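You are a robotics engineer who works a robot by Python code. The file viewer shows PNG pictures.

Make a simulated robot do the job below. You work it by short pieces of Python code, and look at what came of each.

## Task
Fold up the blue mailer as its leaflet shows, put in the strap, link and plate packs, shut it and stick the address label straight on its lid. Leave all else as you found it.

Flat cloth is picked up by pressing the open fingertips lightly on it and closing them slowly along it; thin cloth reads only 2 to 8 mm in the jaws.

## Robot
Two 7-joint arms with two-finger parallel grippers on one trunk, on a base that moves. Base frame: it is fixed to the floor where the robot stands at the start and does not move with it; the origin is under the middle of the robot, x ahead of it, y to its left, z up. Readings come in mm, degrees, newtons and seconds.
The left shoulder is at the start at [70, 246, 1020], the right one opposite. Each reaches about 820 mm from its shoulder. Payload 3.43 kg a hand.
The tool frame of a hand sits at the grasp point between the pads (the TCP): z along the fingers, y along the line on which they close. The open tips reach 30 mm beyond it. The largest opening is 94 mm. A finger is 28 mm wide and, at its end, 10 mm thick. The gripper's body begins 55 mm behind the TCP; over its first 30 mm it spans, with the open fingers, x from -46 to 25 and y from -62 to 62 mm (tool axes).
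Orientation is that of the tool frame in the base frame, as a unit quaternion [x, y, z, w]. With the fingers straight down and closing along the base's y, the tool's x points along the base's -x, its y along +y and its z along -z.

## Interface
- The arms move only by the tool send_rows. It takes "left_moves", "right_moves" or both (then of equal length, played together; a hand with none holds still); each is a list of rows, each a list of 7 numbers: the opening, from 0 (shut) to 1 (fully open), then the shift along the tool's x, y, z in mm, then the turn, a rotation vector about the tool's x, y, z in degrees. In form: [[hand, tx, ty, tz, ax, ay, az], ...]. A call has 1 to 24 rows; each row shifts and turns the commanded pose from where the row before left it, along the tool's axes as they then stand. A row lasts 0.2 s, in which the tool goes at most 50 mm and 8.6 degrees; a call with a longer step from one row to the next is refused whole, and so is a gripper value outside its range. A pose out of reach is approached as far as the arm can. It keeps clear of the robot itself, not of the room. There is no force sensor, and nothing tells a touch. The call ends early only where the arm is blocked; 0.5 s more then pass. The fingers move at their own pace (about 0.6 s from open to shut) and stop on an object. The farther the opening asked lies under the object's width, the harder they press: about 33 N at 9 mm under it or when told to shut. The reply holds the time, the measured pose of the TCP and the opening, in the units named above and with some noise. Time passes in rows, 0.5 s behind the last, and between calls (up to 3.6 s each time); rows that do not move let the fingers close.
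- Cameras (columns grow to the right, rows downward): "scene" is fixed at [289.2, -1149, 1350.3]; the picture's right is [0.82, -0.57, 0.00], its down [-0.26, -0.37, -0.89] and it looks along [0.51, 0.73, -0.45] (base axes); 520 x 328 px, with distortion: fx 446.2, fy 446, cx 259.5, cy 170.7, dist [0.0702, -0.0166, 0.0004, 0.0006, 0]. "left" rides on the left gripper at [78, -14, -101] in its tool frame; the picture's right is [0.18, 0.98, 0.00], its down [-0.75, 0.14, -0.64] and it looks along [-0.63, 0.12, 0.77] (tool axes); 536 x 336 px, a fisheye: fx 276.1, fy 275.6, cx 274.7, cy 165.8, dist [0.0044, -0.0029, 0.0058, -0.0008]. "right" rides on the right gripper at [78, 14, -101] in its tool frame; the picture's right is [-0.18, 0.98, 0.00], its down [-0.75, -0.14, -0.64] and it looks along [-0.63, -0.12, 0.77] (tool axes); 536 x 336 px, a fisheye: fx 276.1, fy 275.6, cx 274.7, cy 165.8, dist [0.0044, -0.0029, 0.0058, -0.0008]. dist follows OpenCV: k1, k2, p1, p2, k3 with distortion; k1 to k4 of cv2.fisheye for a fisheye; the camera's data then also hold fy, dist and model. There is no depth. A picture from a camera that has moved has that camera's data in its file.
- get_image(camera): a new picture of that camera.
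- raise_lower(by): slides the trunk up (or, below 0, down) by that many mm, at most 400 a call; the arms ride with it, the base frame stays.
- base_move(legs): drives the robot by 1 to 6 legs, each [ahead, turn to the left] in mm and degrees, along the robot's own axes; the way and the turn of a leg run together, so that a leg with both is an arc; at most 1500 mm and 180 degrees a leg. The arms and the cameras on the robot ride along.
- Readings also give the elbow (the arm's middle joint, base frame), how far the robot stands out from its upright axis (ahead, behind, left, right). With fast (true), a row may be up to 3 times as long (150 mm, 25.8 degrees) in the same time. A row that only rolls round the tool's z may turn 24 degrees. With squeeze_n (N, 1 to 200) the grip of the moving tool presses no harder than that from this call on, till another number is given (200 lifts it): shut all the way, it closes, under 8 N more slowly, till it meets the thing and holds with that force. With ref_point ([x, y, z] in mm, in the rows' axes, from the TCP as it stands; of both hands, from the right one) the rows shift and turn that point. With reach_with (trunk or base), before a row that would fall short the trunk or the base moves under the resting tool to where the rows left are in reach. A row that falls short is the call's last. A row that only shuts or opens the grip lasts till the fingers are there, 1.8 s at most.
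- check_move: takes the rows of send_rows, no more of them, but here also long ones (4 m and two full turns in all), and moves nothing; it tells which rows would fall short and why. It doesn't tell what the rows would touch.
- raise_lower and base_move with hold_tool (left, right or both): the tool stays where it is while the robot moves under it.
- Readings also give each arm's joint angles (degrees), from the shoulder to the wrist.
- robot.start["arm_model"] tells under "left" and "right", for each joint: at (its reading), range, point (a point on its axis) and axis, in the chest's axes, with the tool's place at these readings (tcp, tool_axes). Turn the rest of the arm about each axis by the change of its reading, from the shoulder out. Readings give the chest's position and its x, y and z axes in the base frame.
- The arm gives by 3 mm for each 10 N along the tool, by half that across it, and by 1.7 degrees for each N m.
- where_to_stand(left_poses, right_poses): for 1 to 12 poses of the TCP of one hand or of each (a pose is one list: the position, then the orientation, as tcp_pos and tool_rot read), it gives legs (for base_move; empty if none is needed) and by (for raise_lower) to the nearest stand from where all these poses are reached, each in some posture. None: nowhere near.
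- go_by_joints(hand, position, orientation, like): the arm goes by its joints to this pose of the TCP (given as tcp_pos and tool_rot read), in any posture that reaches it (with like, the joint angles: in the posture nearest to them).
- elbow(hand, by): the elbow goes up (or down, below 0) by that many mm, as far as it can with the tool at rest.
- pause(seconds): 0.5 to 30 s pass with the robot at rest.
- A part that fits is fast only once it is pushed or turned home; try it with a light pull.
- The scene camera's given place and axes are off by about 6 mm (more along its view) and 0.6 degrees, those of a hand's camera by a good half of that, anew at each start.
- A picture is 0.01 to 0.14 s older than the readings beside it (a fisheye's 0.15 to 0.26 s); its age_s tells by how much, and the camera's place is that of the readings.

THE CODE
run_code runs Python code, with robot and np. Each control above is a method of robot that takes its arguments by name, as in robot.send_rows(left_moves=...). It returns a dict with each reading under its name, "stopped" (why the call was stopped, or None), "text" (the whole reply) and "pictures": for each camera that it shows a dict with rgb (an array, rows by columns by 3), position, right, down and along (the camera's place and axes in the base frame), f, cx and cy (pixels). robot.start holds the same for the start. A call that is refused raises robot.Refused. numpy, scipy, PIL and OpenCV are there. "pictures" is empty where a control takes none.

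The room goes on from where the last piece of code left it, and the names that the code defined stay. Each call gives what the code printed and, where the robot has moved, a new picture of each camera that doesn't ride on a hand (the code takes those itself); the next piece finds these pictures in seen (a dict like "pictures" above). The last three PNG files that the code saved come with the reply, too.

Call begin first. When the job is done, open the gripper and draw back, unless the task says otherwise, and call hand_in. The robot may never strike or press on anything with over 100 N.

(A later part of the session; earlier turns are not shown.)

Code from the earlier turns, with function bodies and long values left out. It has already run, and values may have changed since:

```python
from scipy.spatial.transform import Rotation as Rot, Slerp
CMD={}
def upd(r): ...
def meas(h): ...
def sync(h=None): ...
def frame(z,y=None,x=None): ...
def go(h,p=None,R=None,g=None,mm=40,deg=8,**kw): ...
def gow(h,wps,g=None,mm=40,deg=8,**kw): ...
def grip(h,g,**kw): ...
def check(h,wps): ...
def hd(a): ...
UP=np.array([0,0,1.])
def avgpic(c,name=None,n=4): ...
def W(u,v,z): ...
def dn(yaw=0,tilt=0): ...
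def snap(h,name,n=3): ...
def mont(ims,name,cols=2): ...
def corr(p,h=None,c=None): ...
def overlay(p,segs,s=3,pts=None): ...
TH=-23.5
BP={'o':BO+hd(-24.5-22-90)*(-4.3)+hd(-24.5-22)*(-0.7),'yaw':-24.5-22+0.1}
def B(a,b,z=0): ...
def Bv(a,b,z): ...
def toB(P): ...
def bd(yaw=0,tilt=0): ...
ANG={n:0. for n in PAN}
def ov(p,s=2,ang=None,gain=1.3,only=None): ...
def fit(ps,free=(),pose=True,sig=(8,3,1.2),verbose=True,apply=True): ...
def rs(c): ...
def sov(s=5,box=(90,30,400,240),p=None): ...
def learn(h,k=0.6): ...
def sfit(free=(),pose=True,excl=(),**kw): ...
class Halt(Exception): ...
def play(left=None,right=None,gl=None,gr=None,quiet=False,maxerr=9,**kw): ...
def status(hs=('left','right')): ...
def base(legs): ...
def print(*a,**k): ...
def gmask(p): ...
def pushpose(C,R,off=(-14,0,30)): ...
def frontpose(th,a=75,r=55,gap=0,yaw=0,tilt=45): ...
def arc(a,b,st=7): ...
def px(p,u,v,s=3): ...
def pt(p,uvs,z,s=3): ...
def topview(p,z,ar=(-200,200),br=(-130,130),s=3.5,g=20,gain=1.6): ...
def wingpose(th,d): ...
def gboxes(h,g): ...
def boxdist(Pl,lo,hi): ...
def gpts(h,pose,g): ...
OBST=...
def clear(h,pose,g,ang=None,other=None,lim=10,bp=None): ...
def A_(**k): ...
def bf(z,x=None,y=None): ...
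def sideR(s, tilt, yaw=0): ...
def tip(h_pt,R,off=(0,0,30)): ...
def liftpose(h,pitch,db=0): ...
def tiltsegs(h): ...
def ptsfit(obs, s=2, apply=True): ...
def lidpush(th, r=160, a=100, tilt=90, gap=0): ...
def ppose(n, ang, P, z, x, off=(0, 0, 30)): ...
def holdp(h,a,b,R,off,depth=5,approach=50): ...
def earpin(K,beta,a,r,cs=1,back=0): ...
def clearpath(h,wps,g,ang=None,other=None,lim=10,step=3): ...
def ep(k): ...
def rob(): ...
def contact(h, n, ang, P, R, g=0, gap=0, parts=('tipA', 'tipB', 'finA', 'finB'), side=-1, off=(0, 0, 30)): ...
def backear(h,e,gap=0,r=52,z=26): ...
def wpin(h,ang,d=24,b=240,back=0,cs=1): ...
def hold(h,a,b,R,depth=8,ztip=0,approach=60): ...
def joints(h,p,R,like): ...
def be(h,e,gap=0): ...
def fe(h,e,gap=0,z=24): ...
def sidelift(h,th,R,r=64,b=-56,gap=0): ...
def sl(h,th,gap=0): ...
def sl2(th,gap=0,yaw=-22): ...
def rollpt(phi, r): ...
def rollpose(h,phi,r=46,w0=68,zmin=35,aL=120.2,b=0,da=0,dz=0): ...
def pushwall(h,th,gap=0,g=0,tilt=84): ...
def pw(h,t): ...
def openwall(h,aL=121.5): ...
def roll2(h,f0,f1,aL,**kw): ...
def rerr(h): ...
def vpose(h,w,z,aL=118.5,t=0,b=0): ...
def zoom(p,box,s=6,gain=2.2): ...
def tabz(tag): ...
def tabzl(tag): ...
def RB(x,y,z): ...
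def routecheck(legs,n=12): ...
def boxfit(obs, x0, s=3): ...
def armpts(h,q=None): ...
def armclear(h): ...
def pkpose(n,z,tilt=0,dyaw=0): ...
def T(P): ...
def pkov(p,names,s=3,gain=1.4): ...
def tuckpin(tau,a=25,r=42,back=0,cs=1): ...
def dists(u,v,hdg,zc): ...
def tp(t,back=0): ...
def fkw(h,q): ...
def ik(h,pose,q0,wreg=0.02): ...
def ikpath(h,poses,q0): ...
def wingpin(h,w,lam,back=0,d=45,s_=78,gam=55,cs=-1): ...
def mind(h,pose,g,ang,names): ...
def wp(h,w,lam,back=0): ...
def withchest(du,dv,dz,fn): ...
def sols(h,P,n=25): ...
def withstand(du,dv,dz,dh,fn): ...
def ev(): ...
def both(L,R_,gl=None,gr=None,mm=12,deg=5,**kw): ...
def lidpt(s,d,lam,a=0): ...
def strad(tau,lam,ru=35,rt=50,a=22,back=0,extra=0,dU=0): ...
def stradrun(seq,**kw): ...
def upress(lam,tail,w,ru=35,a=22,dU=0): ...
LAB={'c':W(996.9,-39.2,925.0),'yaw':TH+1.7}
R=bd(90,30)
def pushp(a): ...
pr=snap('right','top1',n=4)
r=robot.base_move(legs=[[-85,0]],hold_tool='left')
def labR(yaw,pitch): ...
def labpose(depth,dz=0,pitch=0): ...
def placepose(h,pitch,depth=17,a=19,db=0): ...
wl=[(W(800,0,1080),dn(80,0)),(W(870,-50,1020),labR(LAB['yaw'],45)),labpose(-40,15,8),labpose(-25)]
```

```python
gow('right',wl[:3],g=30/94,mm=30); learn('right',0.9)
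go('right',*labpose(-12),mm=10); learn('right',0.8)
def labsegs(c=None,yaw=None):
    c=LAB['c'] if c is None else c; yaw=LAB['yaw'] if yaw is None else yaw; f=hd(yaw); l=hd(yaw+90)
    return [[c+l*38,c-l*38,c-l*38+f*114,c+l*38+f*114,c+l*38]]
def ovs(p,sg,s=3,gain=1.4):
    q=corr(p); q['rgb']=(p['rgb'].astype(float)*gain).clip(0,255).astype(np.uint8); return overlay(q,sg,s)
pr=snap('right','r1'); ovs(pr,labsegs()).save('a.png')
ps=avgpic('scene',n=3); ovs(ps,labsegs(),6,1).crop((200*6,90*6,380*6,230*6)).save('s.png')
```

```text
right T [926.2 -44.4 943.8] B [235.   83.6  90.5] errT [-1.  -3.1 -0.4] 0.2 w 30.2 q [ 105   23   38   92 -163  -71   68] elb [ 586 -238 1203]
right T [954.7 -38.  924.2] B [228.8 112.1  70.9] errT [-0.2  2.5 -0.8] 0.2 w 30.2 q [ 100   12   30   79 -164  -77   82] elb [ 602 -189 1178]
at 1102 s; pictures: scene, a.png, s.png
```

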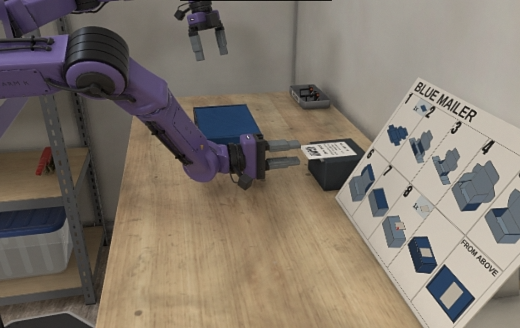

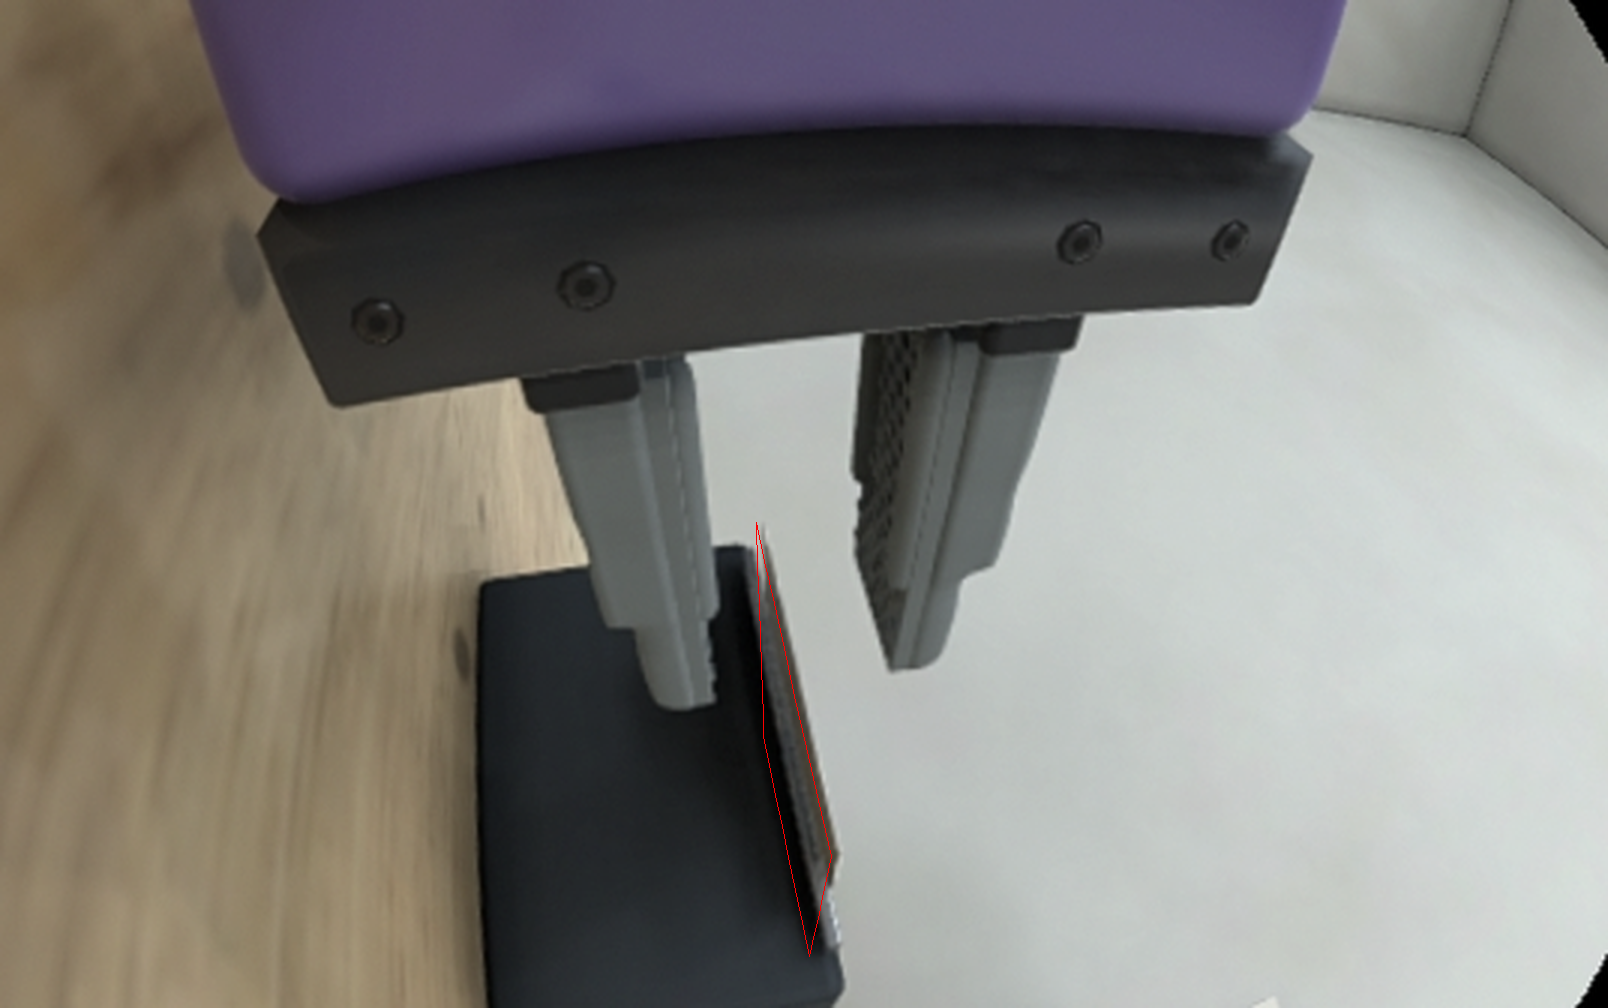

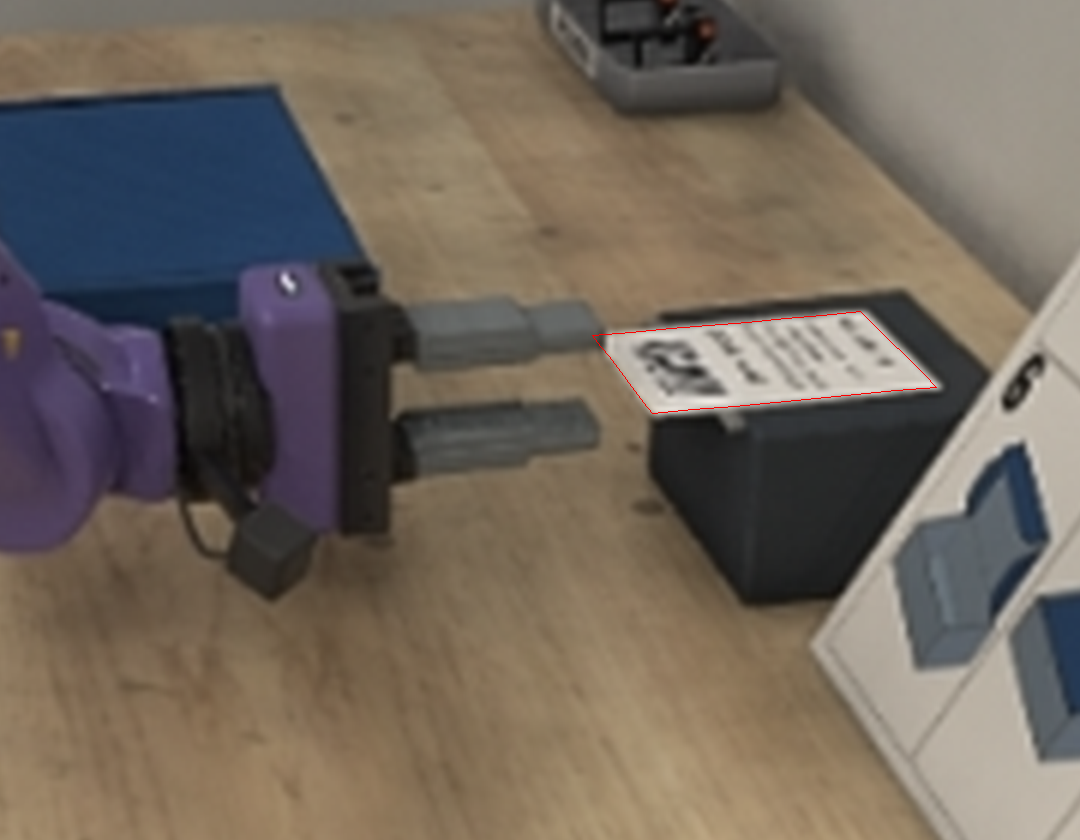

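```python
LAB['c'][2]=925.9
go('right',*labpose(8),mm=5,g=18/94,quiet=True); learn('right',0.7)
go('right',*labpose(17),mm=3)
for w in (12,6,0): grip('right',w/94,quiet=(w>0))
mp=meas('right'); LABT=(mp[1].inv().apply(LAB['c']-mp[0]), (mp[1].inv()*labR(LAB['yaw'],0)).as_rotvec(degrees=True)); print(LABT)
def look2(tag=''):
    pr=snap('right','r1',n=2); ps=avgpic('scene',n=3)
    return [ovs(pr,labsegs(),3).crop((450,400,1250,1008)),ovs(ps,labsegs(),5,1).crop((220*5,100*5,380*5,222*5))]
ims=look2()
go('right',*labpose(16,5,0),mm=1.5)
ims+=look2(); mont(ims,'a.png')
```

```text
right T [982.8 -39.3 926.9] B [230.3 140.2  73.6] errT [-1.1  0.3  1. ] 0.3 w 18.5 q [ 101   -1   14   70 -156  -70   93] elb [ 601 -128 1186]
right T [984.6 -38.8 926.5] B [229.9 142.   73.2] errT [0.7 0.8 0.6] 0.3 w 0.1 q [ 101   -1   14   70 -156  -70   93] elb [ 603 -128 1190]
(array([ 0.7,  0.6, 12.3]), array([ 0.1, -0.2,  0.2]))
right T [983.3 -39.5 932.4] B [230.5 140.7  79.1] errT [0.4 0.1 1.5] 0.3 w 0.1 q [ 104   -4   10   72 -153  -70   95] elb [ 597 -116 1194]
at 1109 s; pictures: scene, a.png
```

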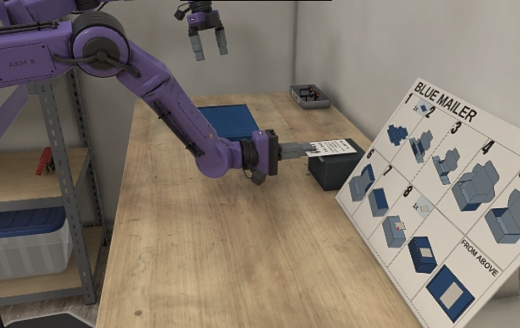

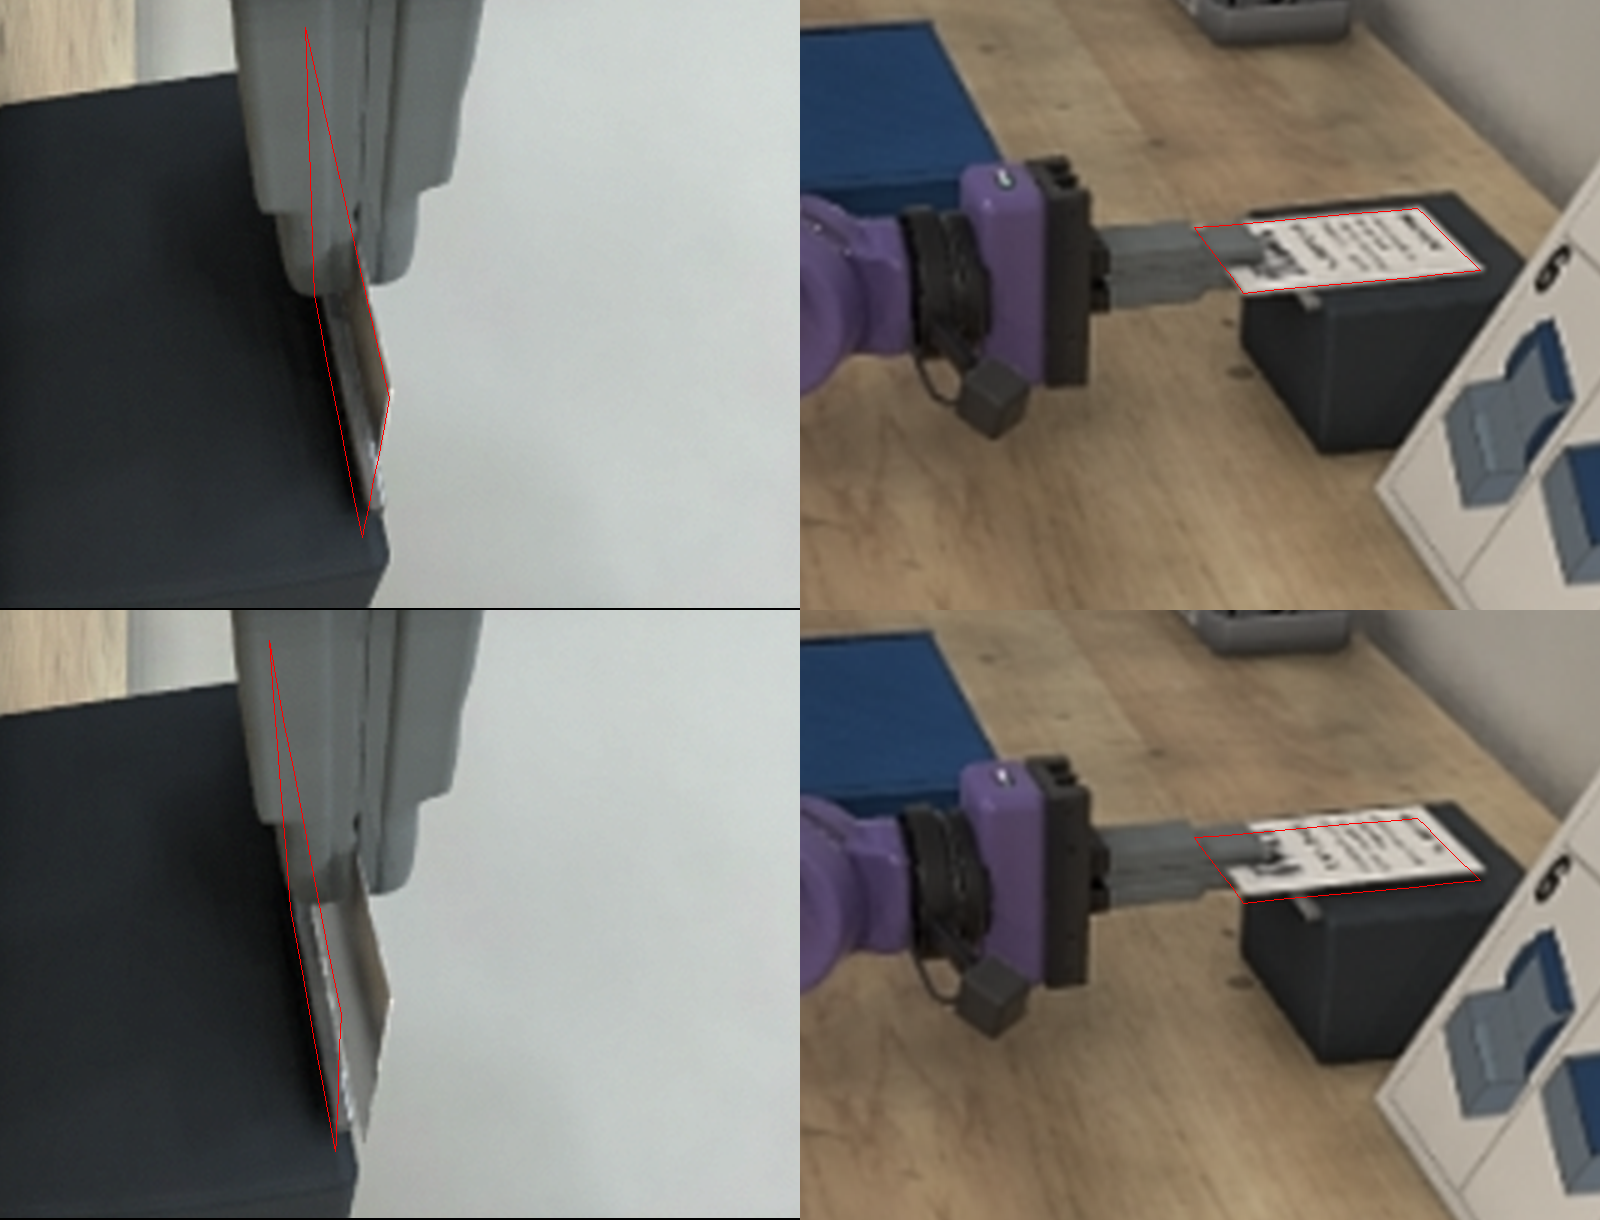

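```python
gow('right',[labpose(14,20),labpose(0,45),labpose(-70,60)],mm=8)
def heldlab():
    p,R=meas('right'); c=p+R.apply(LABT[0]); R2=R*Rot.from_rotvec(LABT[1],degrees=True); f=R2.apply([0,0,1]); l=-R2.apply([1,0,0])
    return [[c+l*38,c-l*38,c-l*38+f*114,c+l*38+f*114,c+l*38]]
pr=snap('right','r1',n=2); ps=avgpic('scene',n=3)
mont([ovs(pr,heldlab(),3).crop((450,400,1250,1008)),ovs(ps,heldlab(),5,1).crop((200*5,80*5,360*5,202*5))],'a.png')
```

```text
right T [897.8 -42.1 986.2] B [232.6  55.2 132.9] errT [0.9 0.1 0.3] 0.3 w 0.1 q [ 122   -1   13  101 -147  -84  100] elb [ 574 -132 1282]
at 1113 s; pictures: scene, a.png
```

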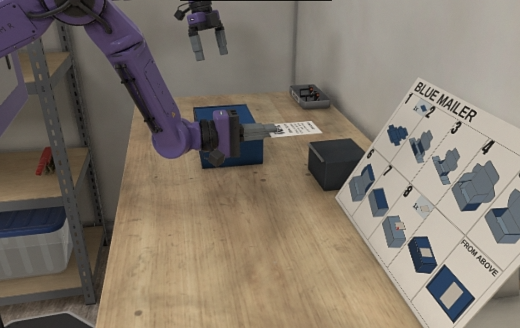

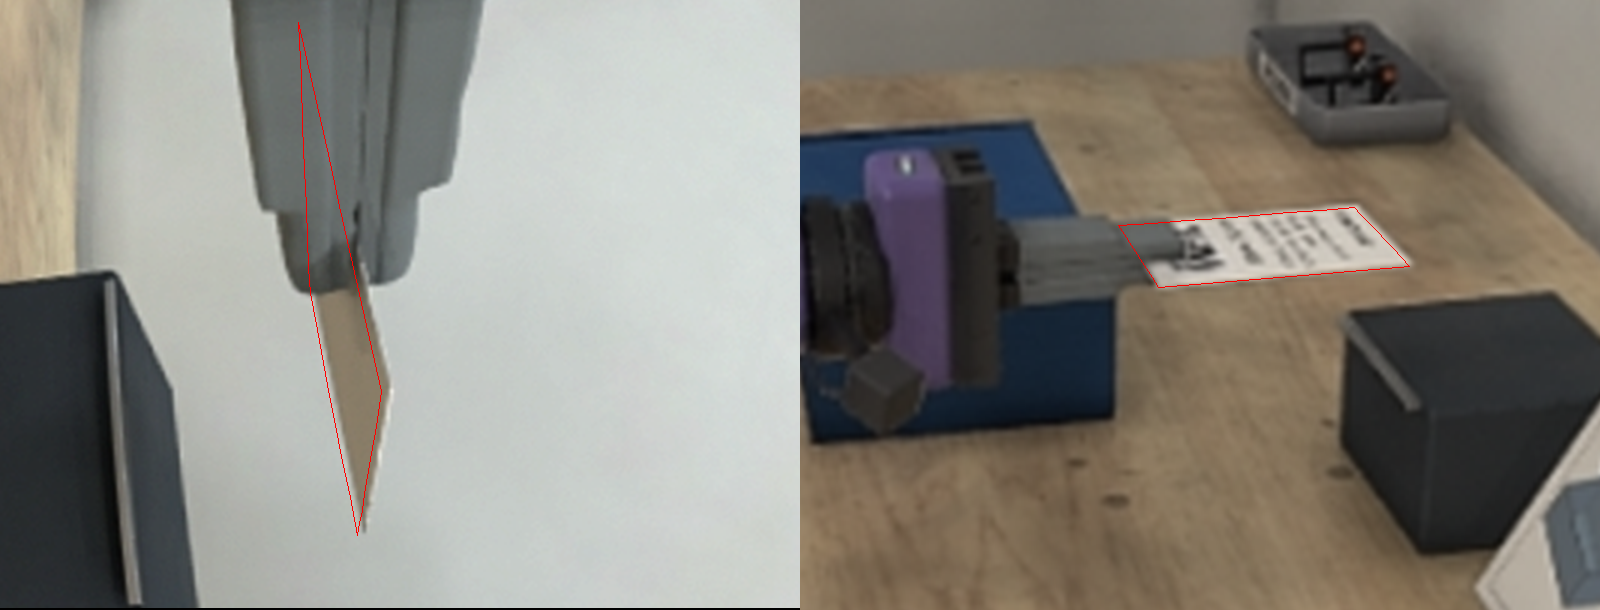

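```python
Rl=bd(-90,0)
print(check('left',[(B(-60,50,140),Rl),(B(-60,50,105),Rl),(B(19,57,140),Rl),(B(19,57,104),Rl)])['text'])
gow('left',[(B(-150,30,170),bd(-80,5)),(B(-60,50,130),Rl)],g=0); learn('left',0.9)
go('left',B(-60,50,115),mm=5); learn('left',0.8)
for z in (111,109,107,105,103):
    go('left',B(-60,50,z),mm=3)
go('left',B(-60,50,150),mm=10)
```

```text
every row is in reach
left T [888.3 251.3 981.5] B [-60.9  47.6 128.2] errT [-2.4  0.9 -1.8] 0.3 w 0.1 q [  97   12   75   43  -43 -104  -29] elb [ 580  383 1186]
left T [891.1 249.7 970.2] B [-59.3  50.5 116.9] errT [ 0.5 -0.7  1.9] 0.0 w 0.1 q [  96   11   75   42  -44 -102  -30] elb [ 580  380 1177]
left T [891.4 249.2 965.2] B [-58.7  50.7 111.9] errT [ 0.7 -1.2  0.9] 0.0 w 0.1 q [  95   11   75   41  -44 -102  -31] elb [ 579  374 1180]
left T [890.5 249.4 963. ] B [-58.9  49.8 109.7] errT [-0.1 -1.1  0.7] 0.0 w 0.1 q [  95   11   75   42  -44 -101  -31] elb [ 581  378 1178]
left T [889.6 249.5 960.7] B [-59.1  48.9 107.4] errT [-1.1 -0.9  0.4] 0.2 w 0.1 q [  95   11   74   42  -44 -101  -31] elb [ 580  379 1176]
left T [889.5 249.6 960.6] B [-59.1  48.8 107.3] errT [-1.2 -0.9  2.3] 0.1 w 0.1 q [  95   11   74   42  -44 -101  -31] elb [ 581  376 1181]
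left T [891.8 249.9 960. ] B [-59.5  51.1 106.7] errT [ 1.1 -0.5  3.7] 0.2 w 0.1 q [  95   11   74   42  -45 -101  -31] elb [ 581  376 1181]
left T [ 890.   250.3 1002.5] B [-59.8  49.4 149.2] errT [-0.6 -0.2 -0.8] 0.2 w 0.1 q [ 100   10   74   41  -39 -107  -29] elb [ 580  376 1193]
at 1120 s; pictures: scene
```

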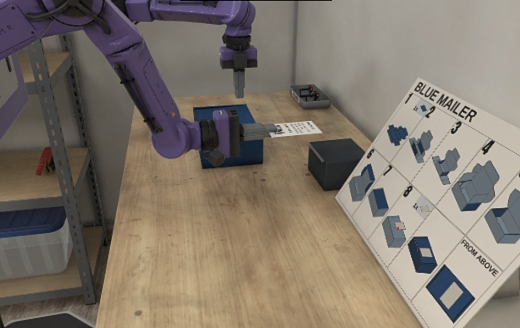

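```python
LZ=77.4; COR=np.zeros(3)
def placepose(h,pitch=7,a=19,db=0):
    # label's front edge at b=-57; h = height of the label at the fingertips
    R=labR(BP['yaw']+COR[2],pitch)*Rot.from_rotvec(-LABT[1],degrees=True); dep=30-LABT[0][2]
    P=B(a+COR[0],-57+db+COR[1],LZ+h+dep*np.sin(np.radians(pitch)))
    return (P-R.apply([LABT[0][0],0,LABT[0][2]]),R)
go('left',B(-10,25,200),bd(-90,0),g=1,mm=25)
wl=[placepose(75,3,a=120),placepose(60,7),placepose(28,7)]
clearpath('right',wl,0,lim=12,other=(meas('left'),1)); print(check('right',wl+[placepose(12,7),placepose(14,7,db=-50)])['text'])
gow('right',wl,mm=20); learn('right',0.8)
LABT=(LABT[0]*[1,0,1],LABT[1])
pl=snap('left','l1',n=4); pr=snap('right','r1')
bx=[[B(-120.5,-77.8,LZ),B(120.5,-77.8,LZ),B(120.5,76.7,LZ),B(-120.5,76.7,LZ),B(-120.5,-77.8,LZ)]]
ovs(pl,heldlab()+bx,3,1.2).save('a.png'); ovs(pr,heldlab()+bx,2,1.2).save('b.png'); print(toB(np.array(heldlab()[0])))
```

```text
left T [ 868.   200.2 1052.8] B [ -9.9  27.  199.5] errT [ 2.  -0.1 -0.5] 0.3 w 93.9 q [ 106    8   73   45  -32 -112  -20] elb [ 574  360 1223]
every row is in reach
right T [773.2 173.5 962.9] B [ 16.1 -67.9 109.6] errT [1.2 2.1 0.5] 0.2 w 0.1 q [ 111  -13   45   98 -117 -106   83] elb [ 576  -57 1230]
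[[-21.1 -55.8 107.7]
 [ 54.9 -56.  107.5]
 [ 55.   57.2  93.6]
 [-21.   57.3  93.8]
 [-21.1 -55.8 107.7]]
at 1126 s; pictures: scene, a.png, b.png
```

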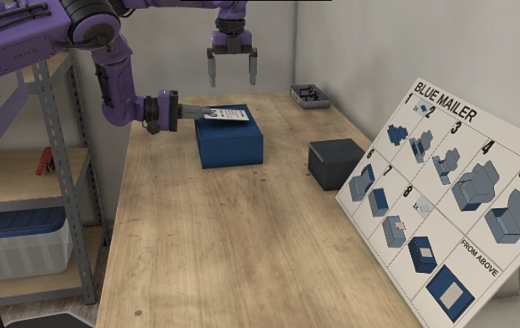

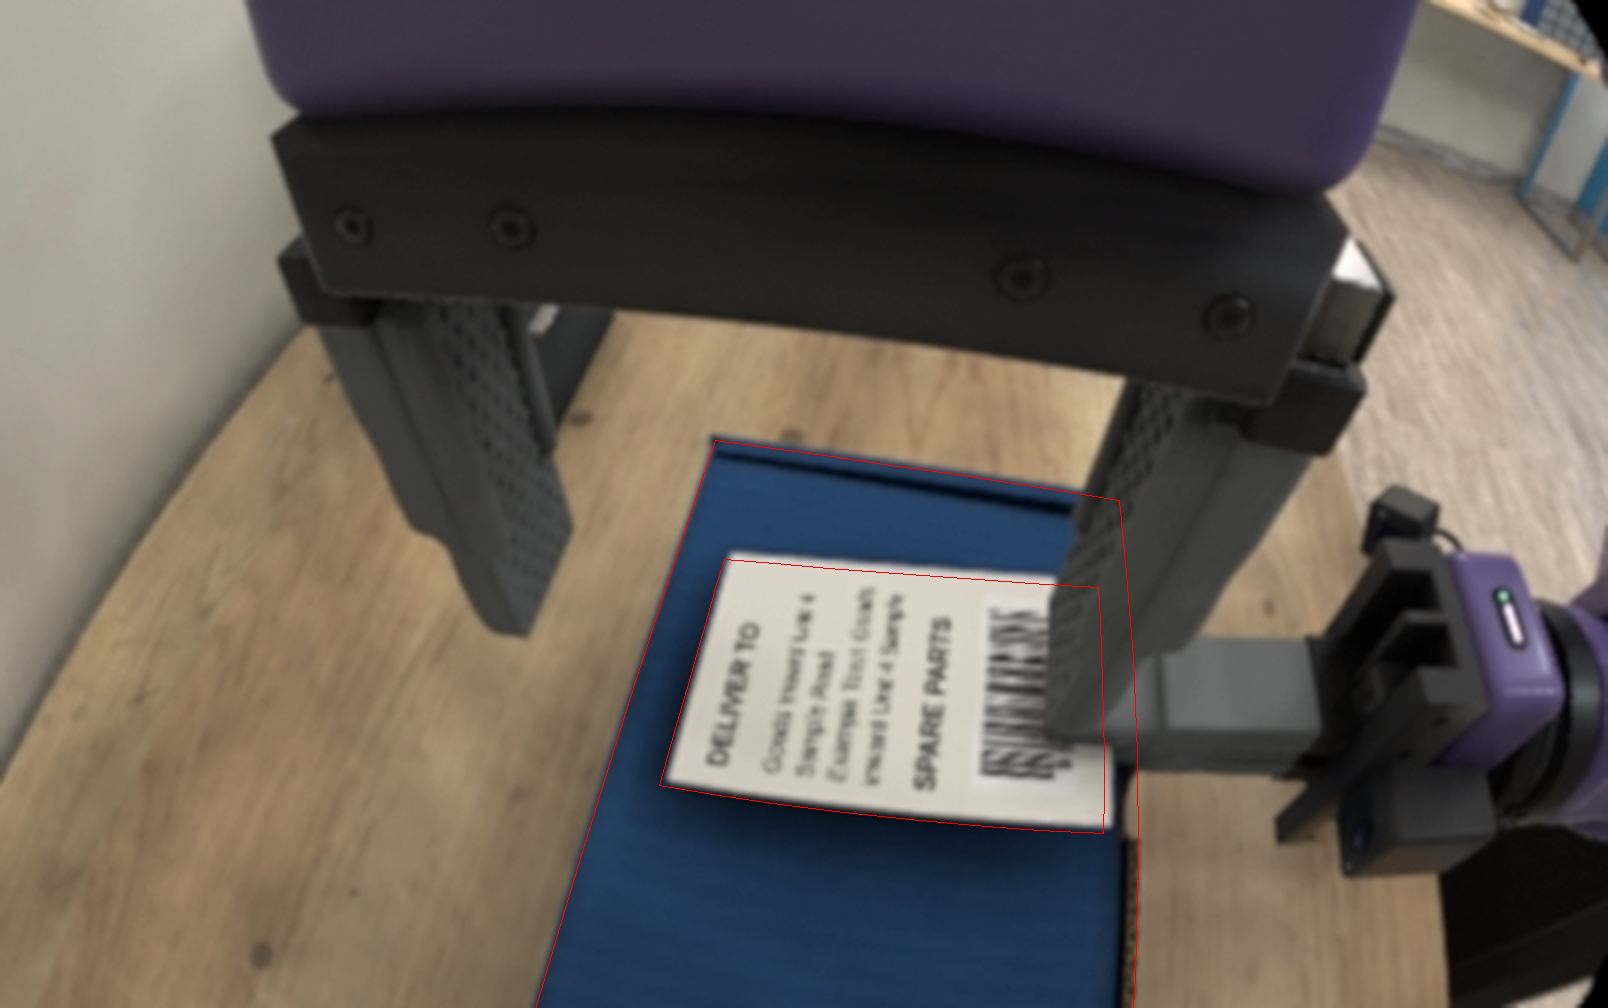

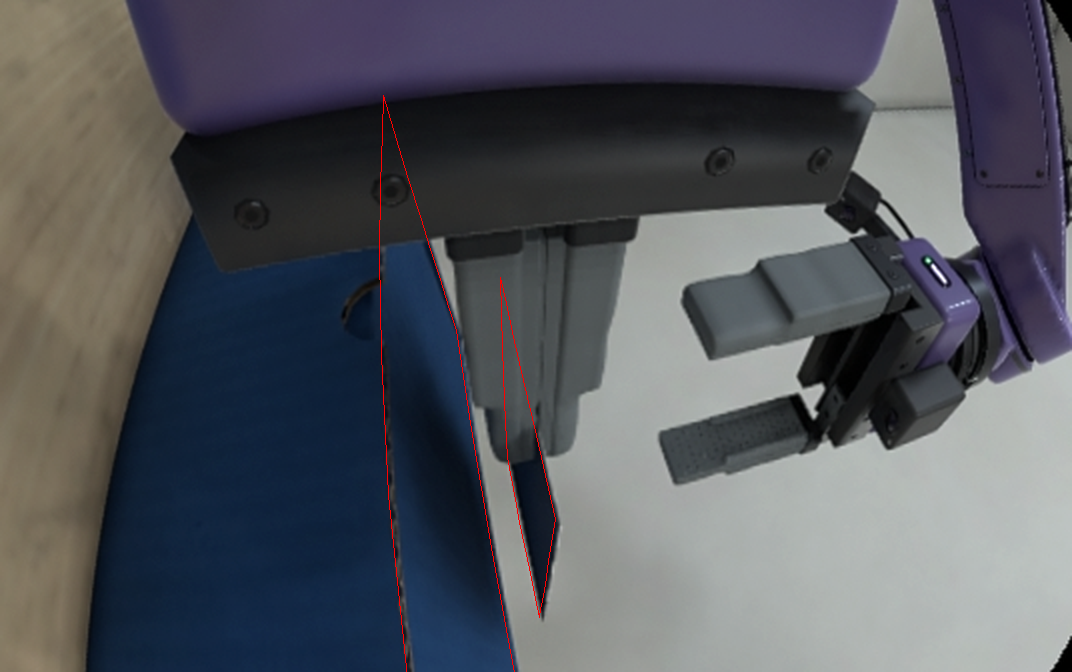

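```python
print(pt(pl,[(666,782),(728,551)],94.3),pt(pl,[(1113,826)],108.2),pt(pl,[(712,436),(1070,490)],79),pt(pl,[(704,462),(537,1000)],77.4))
COR[:]=[-1.0,0.3,0]
go('right',*placepose(19,7),mm=3); learn('right',0.7)
go('right',*placepose(15,7.5),mm=2)
pr=snap('right','r1'); ims=[ovs(pr,heldlab()+bx,4,1.6).crop((650,550,1450,1344))]; print(toB(np.array(heldlab()[0])))
pl=snap('left','l1',n=3); ims.append(ovs(pl,heldlab()+bx,4,1.2).crop((750,520,1550,1314))); mont(ims,'a.png')
```

```text
[[-19.7  55.7  94.3]
 [ 57.9  56.6  94.3]] [[-19.1 -58.2 108.2]] [[121.2  78.2  79. ]
 [120.2 -57.4  79. ]] [[108.9  78.3  77.4]
 [-83.4  77.1  77.4]]
right T [773.  170.8 952.8] B [ 18.9 -68.2  99.5] errT [ 0.7 -1.6 -0.6] 0.2 w 0.1 q [ 109  -13   45   98 -117 -107   84] elb [ 578  -55 1223]
right T [772.2 170.4 948.4] B [ 19.3 -69.   95.1] errT [-0.1 -2.1 -1.2] 0.4 w 0.1 q [ 107  -10   47   98 -120 -108   80] elb [ 582  -68 1210]
[[-18.1 -57.3  93.3]
 [ 57.9 -56.9  93.5]
 [ 57.5  56.1  78.6]
 [-18.5  55.8  78.4]
 [-18.1 -57.3  93.3]]
at 1129 s; pictures: scene, a.png
```

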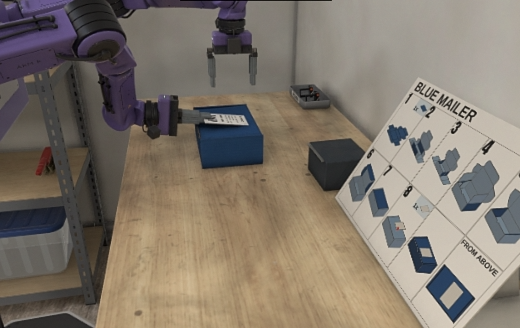

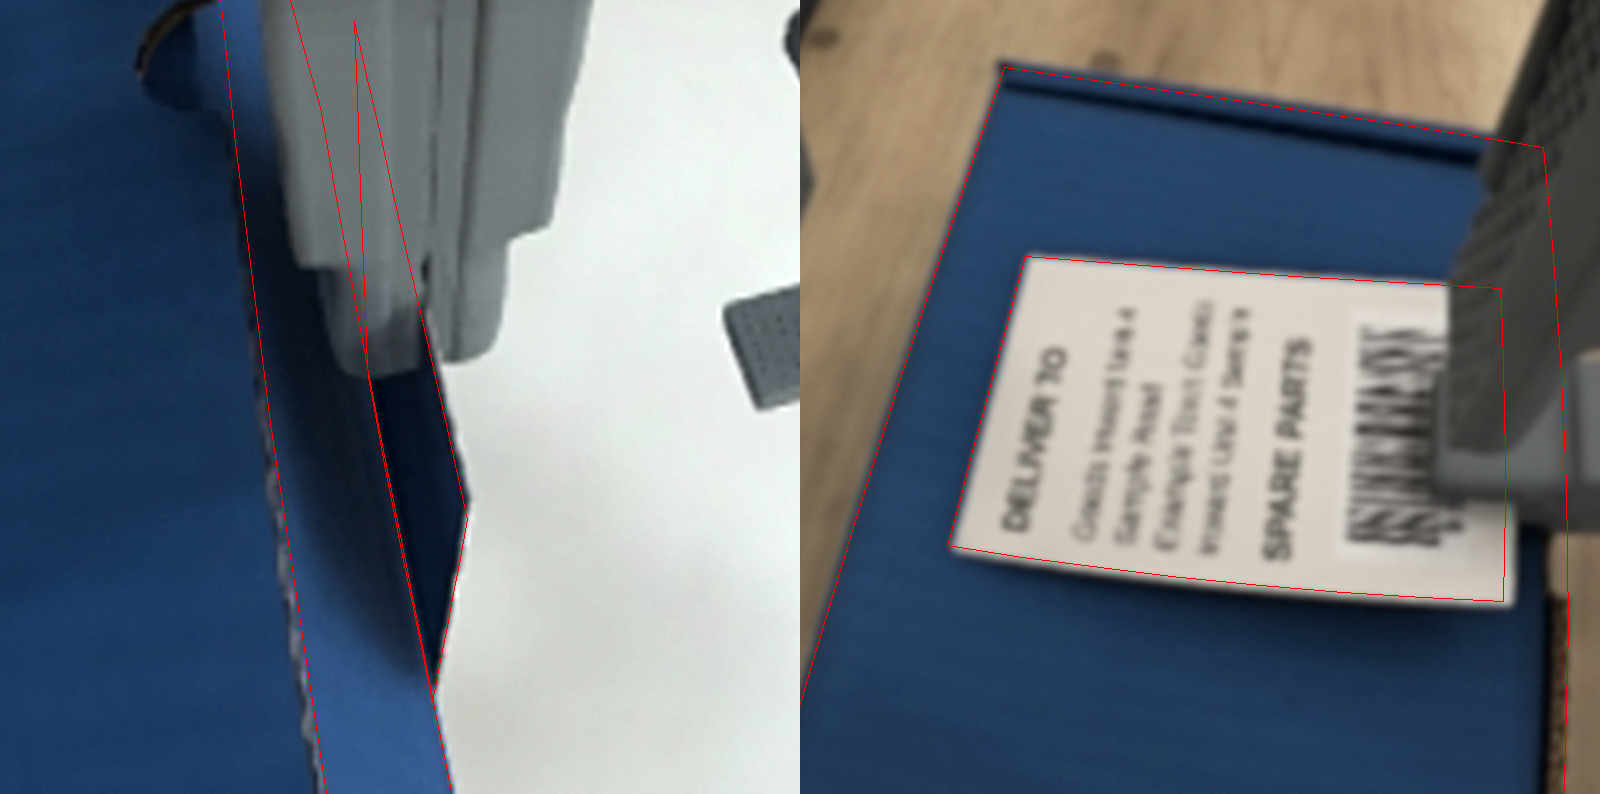

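```python
COR[:]=[-1.0,1.3,0]
go('right',*placepose(13.6,7.5),mm=1); print(toB(np.array(heldlab()[0])))
pr=snap('right','r1'); ims=[ovs(pr,heldlab()+bx,4,1.6).crop((650,550,1450,1344))]
go('left',B(19,58,135),Rl,g=0,mm=15,quiet=True); learn('left',0.9)
go('left',B(19,58,116),mm=5); learn('left',0.8)
go('left',B(19,58,110),mm=2)
go('left',B(19,58,106),mm=1.5)
pr=snap('right','r1'); ims.append(ovs(pr,heldlab()+bx,4,1.6).crop((650,550,1450,1344))); mont(ims,'a.png')
ps=avgpic('scene',n=3); ovs(ps,[],8,1).crop((160*8,70*8,290*8,180*8)).save('s.png'); status()
```

```text
right T [773.3 171.8 947. ] B [ 17.8 -67.9  93.7] errT [-0.  -0.6 -1.2] 0.3 w 0.1 q [ 107  -10   47   98 -120 -108   81] elb [ 585  -67 1209]
[[-19.4 -55.9  92. ]
 [ 56.6 -55.6  92.2]
 [ 56.1  57.5  77.3]
 [-19.9  57.1  77.1]
 [-19.4 -55.9  92. ]]
Traceback (most recent call last):
  File "code223", line 4, in <module>
    go('left',B(19,58,135),Rl,g=0,mm=15,quiet=True); learn('left',0.9)
    ~~^^^^^^^^^^^^^^^^^^^^^^^^^^^^^^^^^^^^^^^^^^^^^
  File "code4", line 58, in go
    return play(**{h:path(h,[(p,R)],mm,deg),'g'+h[0]:g},**kw)
  File "code38", line 17, in play
    if not t.startswith('every'): raise Halt(t)
                                  ^^^^^^^^^^^^^
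Halt: left hand would fall short: row 6 (row 6: the arm is stretched; short by 7.0 mm and 0.0 degrees; no clear posture reaches the last pose from here; it does with the base 100.0 mm ahead and 0.0 to the left; it does with the tool turned by [-6.0, -14.0, 0.0] degrees about the base axes; with reach_with the robot looks for a place from which the rows are in reach)
at 1130 s; pictures: scene
```

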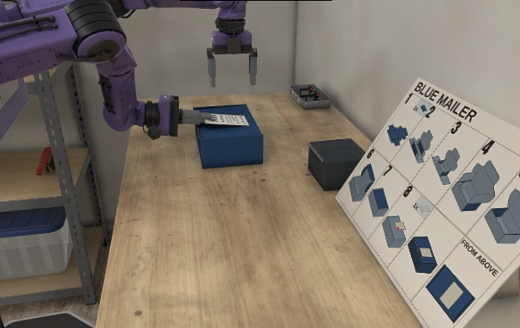

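```python
t=np.radians(12); Rl2=bf((0,np.sin(t),-np.cos(t)),x=(-1,0,0))
def ledge(a,b,z): return tip((a,b+9*np.cos(t),z+9*np.sin(t)),Rl2)
print(clear('left',ledge(19,50,78.3),0,other=(meas('right'),0),lim=12))
go('left',*ledge(19,50,105),g=0,mm=15,quiet=True); learn('left',0.9)
go('left',*ledge(19,50,86),mm=5); learn('left',0.8)
go('left',*ledge(19,50,80),mm=2)
go('left',*ledge(19,50,76),mm=1.5)
pr=snap('right','r1'); ims.append(ovs(pr,heldlab()+bx,4,1.6).crop((650,550,1450,1344))); mont(ims,'a.png')
ps=avgpic('scene',n=3); ovs(ps,[],8,1).crop((160*8,70*8,290*8,180*8)).save('s.png'); status()
```

```text
K-tipA:8 lid-tipB:-3
left T [895.3 172.4 969.4] B [ 18.1  54.1 116.1] errT [ 1.5  0.9 -1.1] 0.2 w 0.3 q [100   7  70  52 -53 -87 -24] elb [ 582  361 1189]
left T [893.8 171.1 964.1] B [ 19.4  52.6 110.8] errT [ 0.  -0.4 -0.4] 0.2 w 0.3 q [100   7  70  52 -53 -86 -24] elb [ 576  362 1187]
left T [894.6 170.8 963.9] B [ 19.7  53.4 110.6] errT [ 0.8 -0.7  3.4] 0.2 w 0.3 q [100   7  70  52 -53 -86 -24] elb [ 579  357 1188]
left T [894.7 170.6 963.7] B [ 19.9  53.5 110.4] errT [ 0.9 -0.9  3.2] 0.2 w 0.3 q [100   7  70  51 -53 -86 -24] elb [ 579  357 1188]
right T [773.5 171.8 946.9] B [ 17.9 -67.7  93.6] errT [ 0.1 -0.7 -1.3] 0.1 w 0.1 q [ 106  -10   47   97 -120 -108   81] elb [ 587  -70 1210]
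at 1135 s; pictures: scene, a.png, s.png
```

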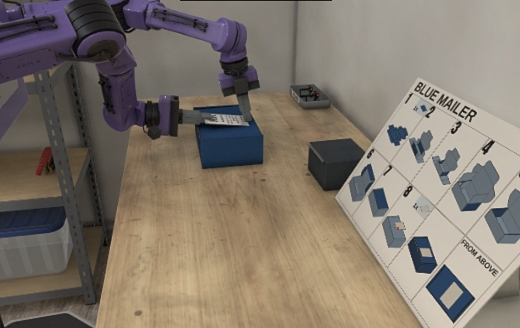

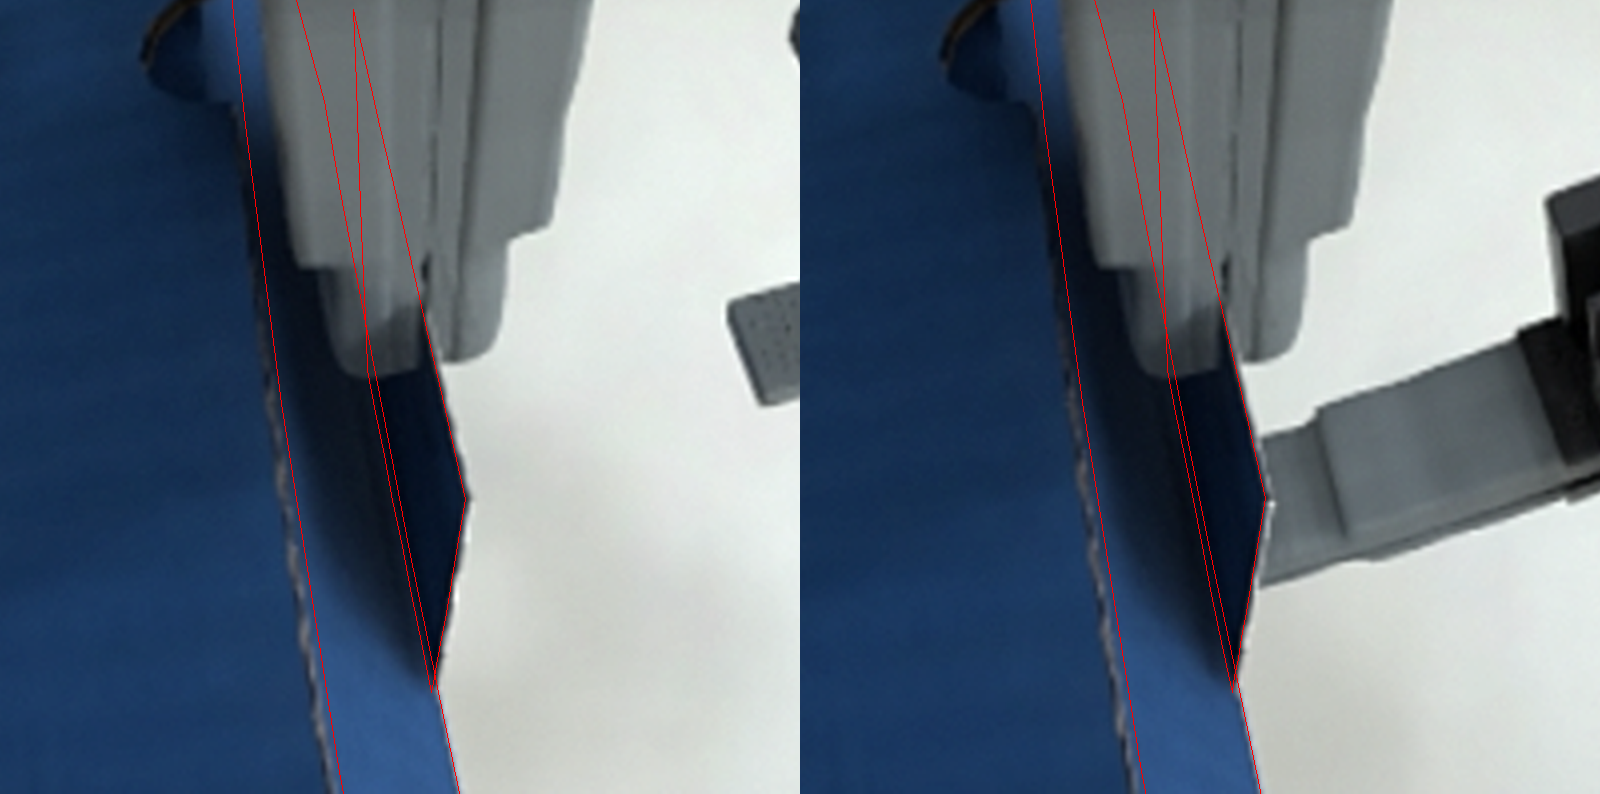

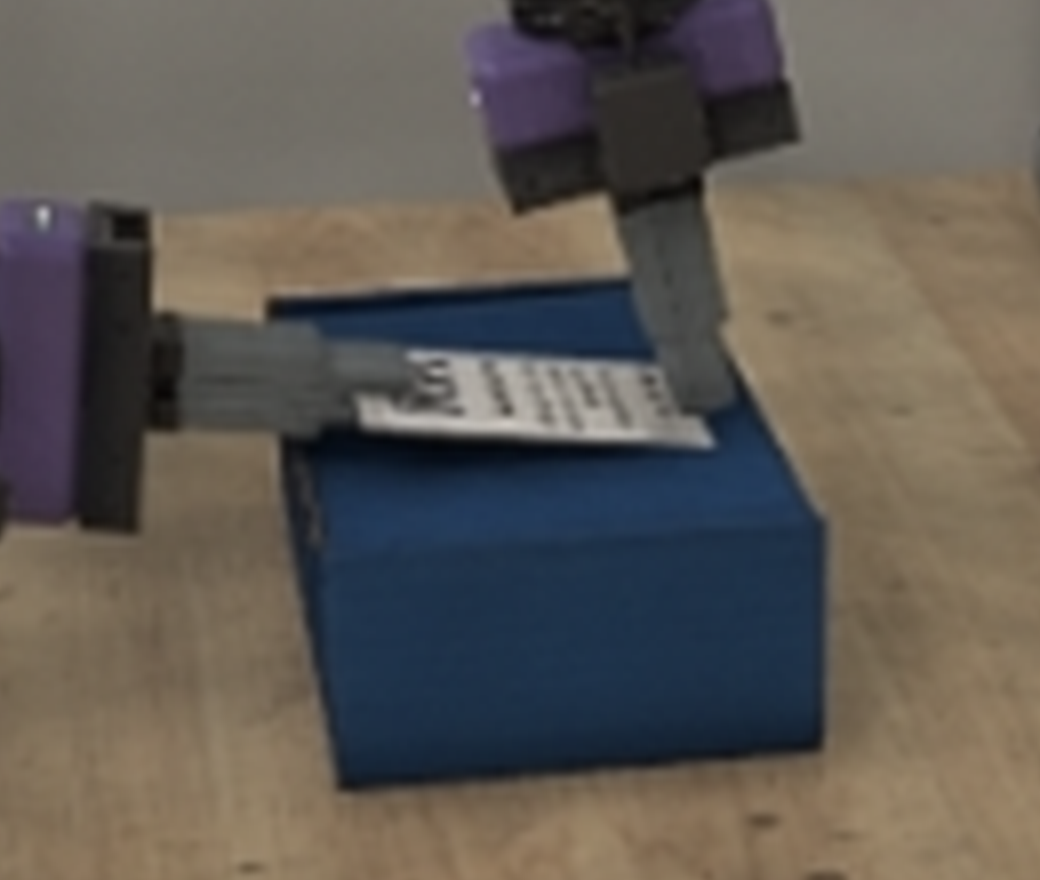

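```python
go('right',CMD['right'][0]+UP*1.5,g=4.5/94,quiet=True)
grip('right',4.5/94)
pr=snap('right','r1'); ims=[ovs(pr,bx,4,1.6).crop((650,550,1450,1344))]
go('right',CMD['right'][0]+Bv(0,-30,1),mm=3)
pr=snap('right','r1'); ims.append(ovs(pr,bx,4,1.6).crop((650,550,1450,1344))); mont(ims,'a.png')
ps=avgpic('scene',n=3); ovs(ps,[],8,1).crop((160*8,70*8,290*8,180*8)).save('s.png'); status()
```

```text
right T [770.8 171.9 950.5] B [ 17.7 -70.4  97.2] errT [-2.6 -0.5  0.8] 0.1 w 3.9 q [ 107  -10   47   98 -120 -108   81] elb [ 585  -69 1211]
right T [741.5 171.3 953.4] B [ 18.2 -99.7 100.1] errT [-1.8 -0.9  2.7] 0.2 w 3.9 q [ 106  -10   49  102 -116 -115   85] elb [ 583  -67 1212]
left T [895.3 168.6 963.3] B [ 21.9  54.1 110. ] errT [ 1.6 -2.9  2.8] 0.1 w 0.3 q [100   7  70  52 -53 -86 -24] elb [ 579  357 1188]
right T [741.6 171.3 953.3] B [ 18.1 -99.6 100. ] errT [-1.8 -0.9  2.6] 0.2 w 3.9 q [ 106  -10   49  102 -116 -115   85] elb [ 584  -67 1214]
at 1140 s; pictures: scene, a.png, s.png
```

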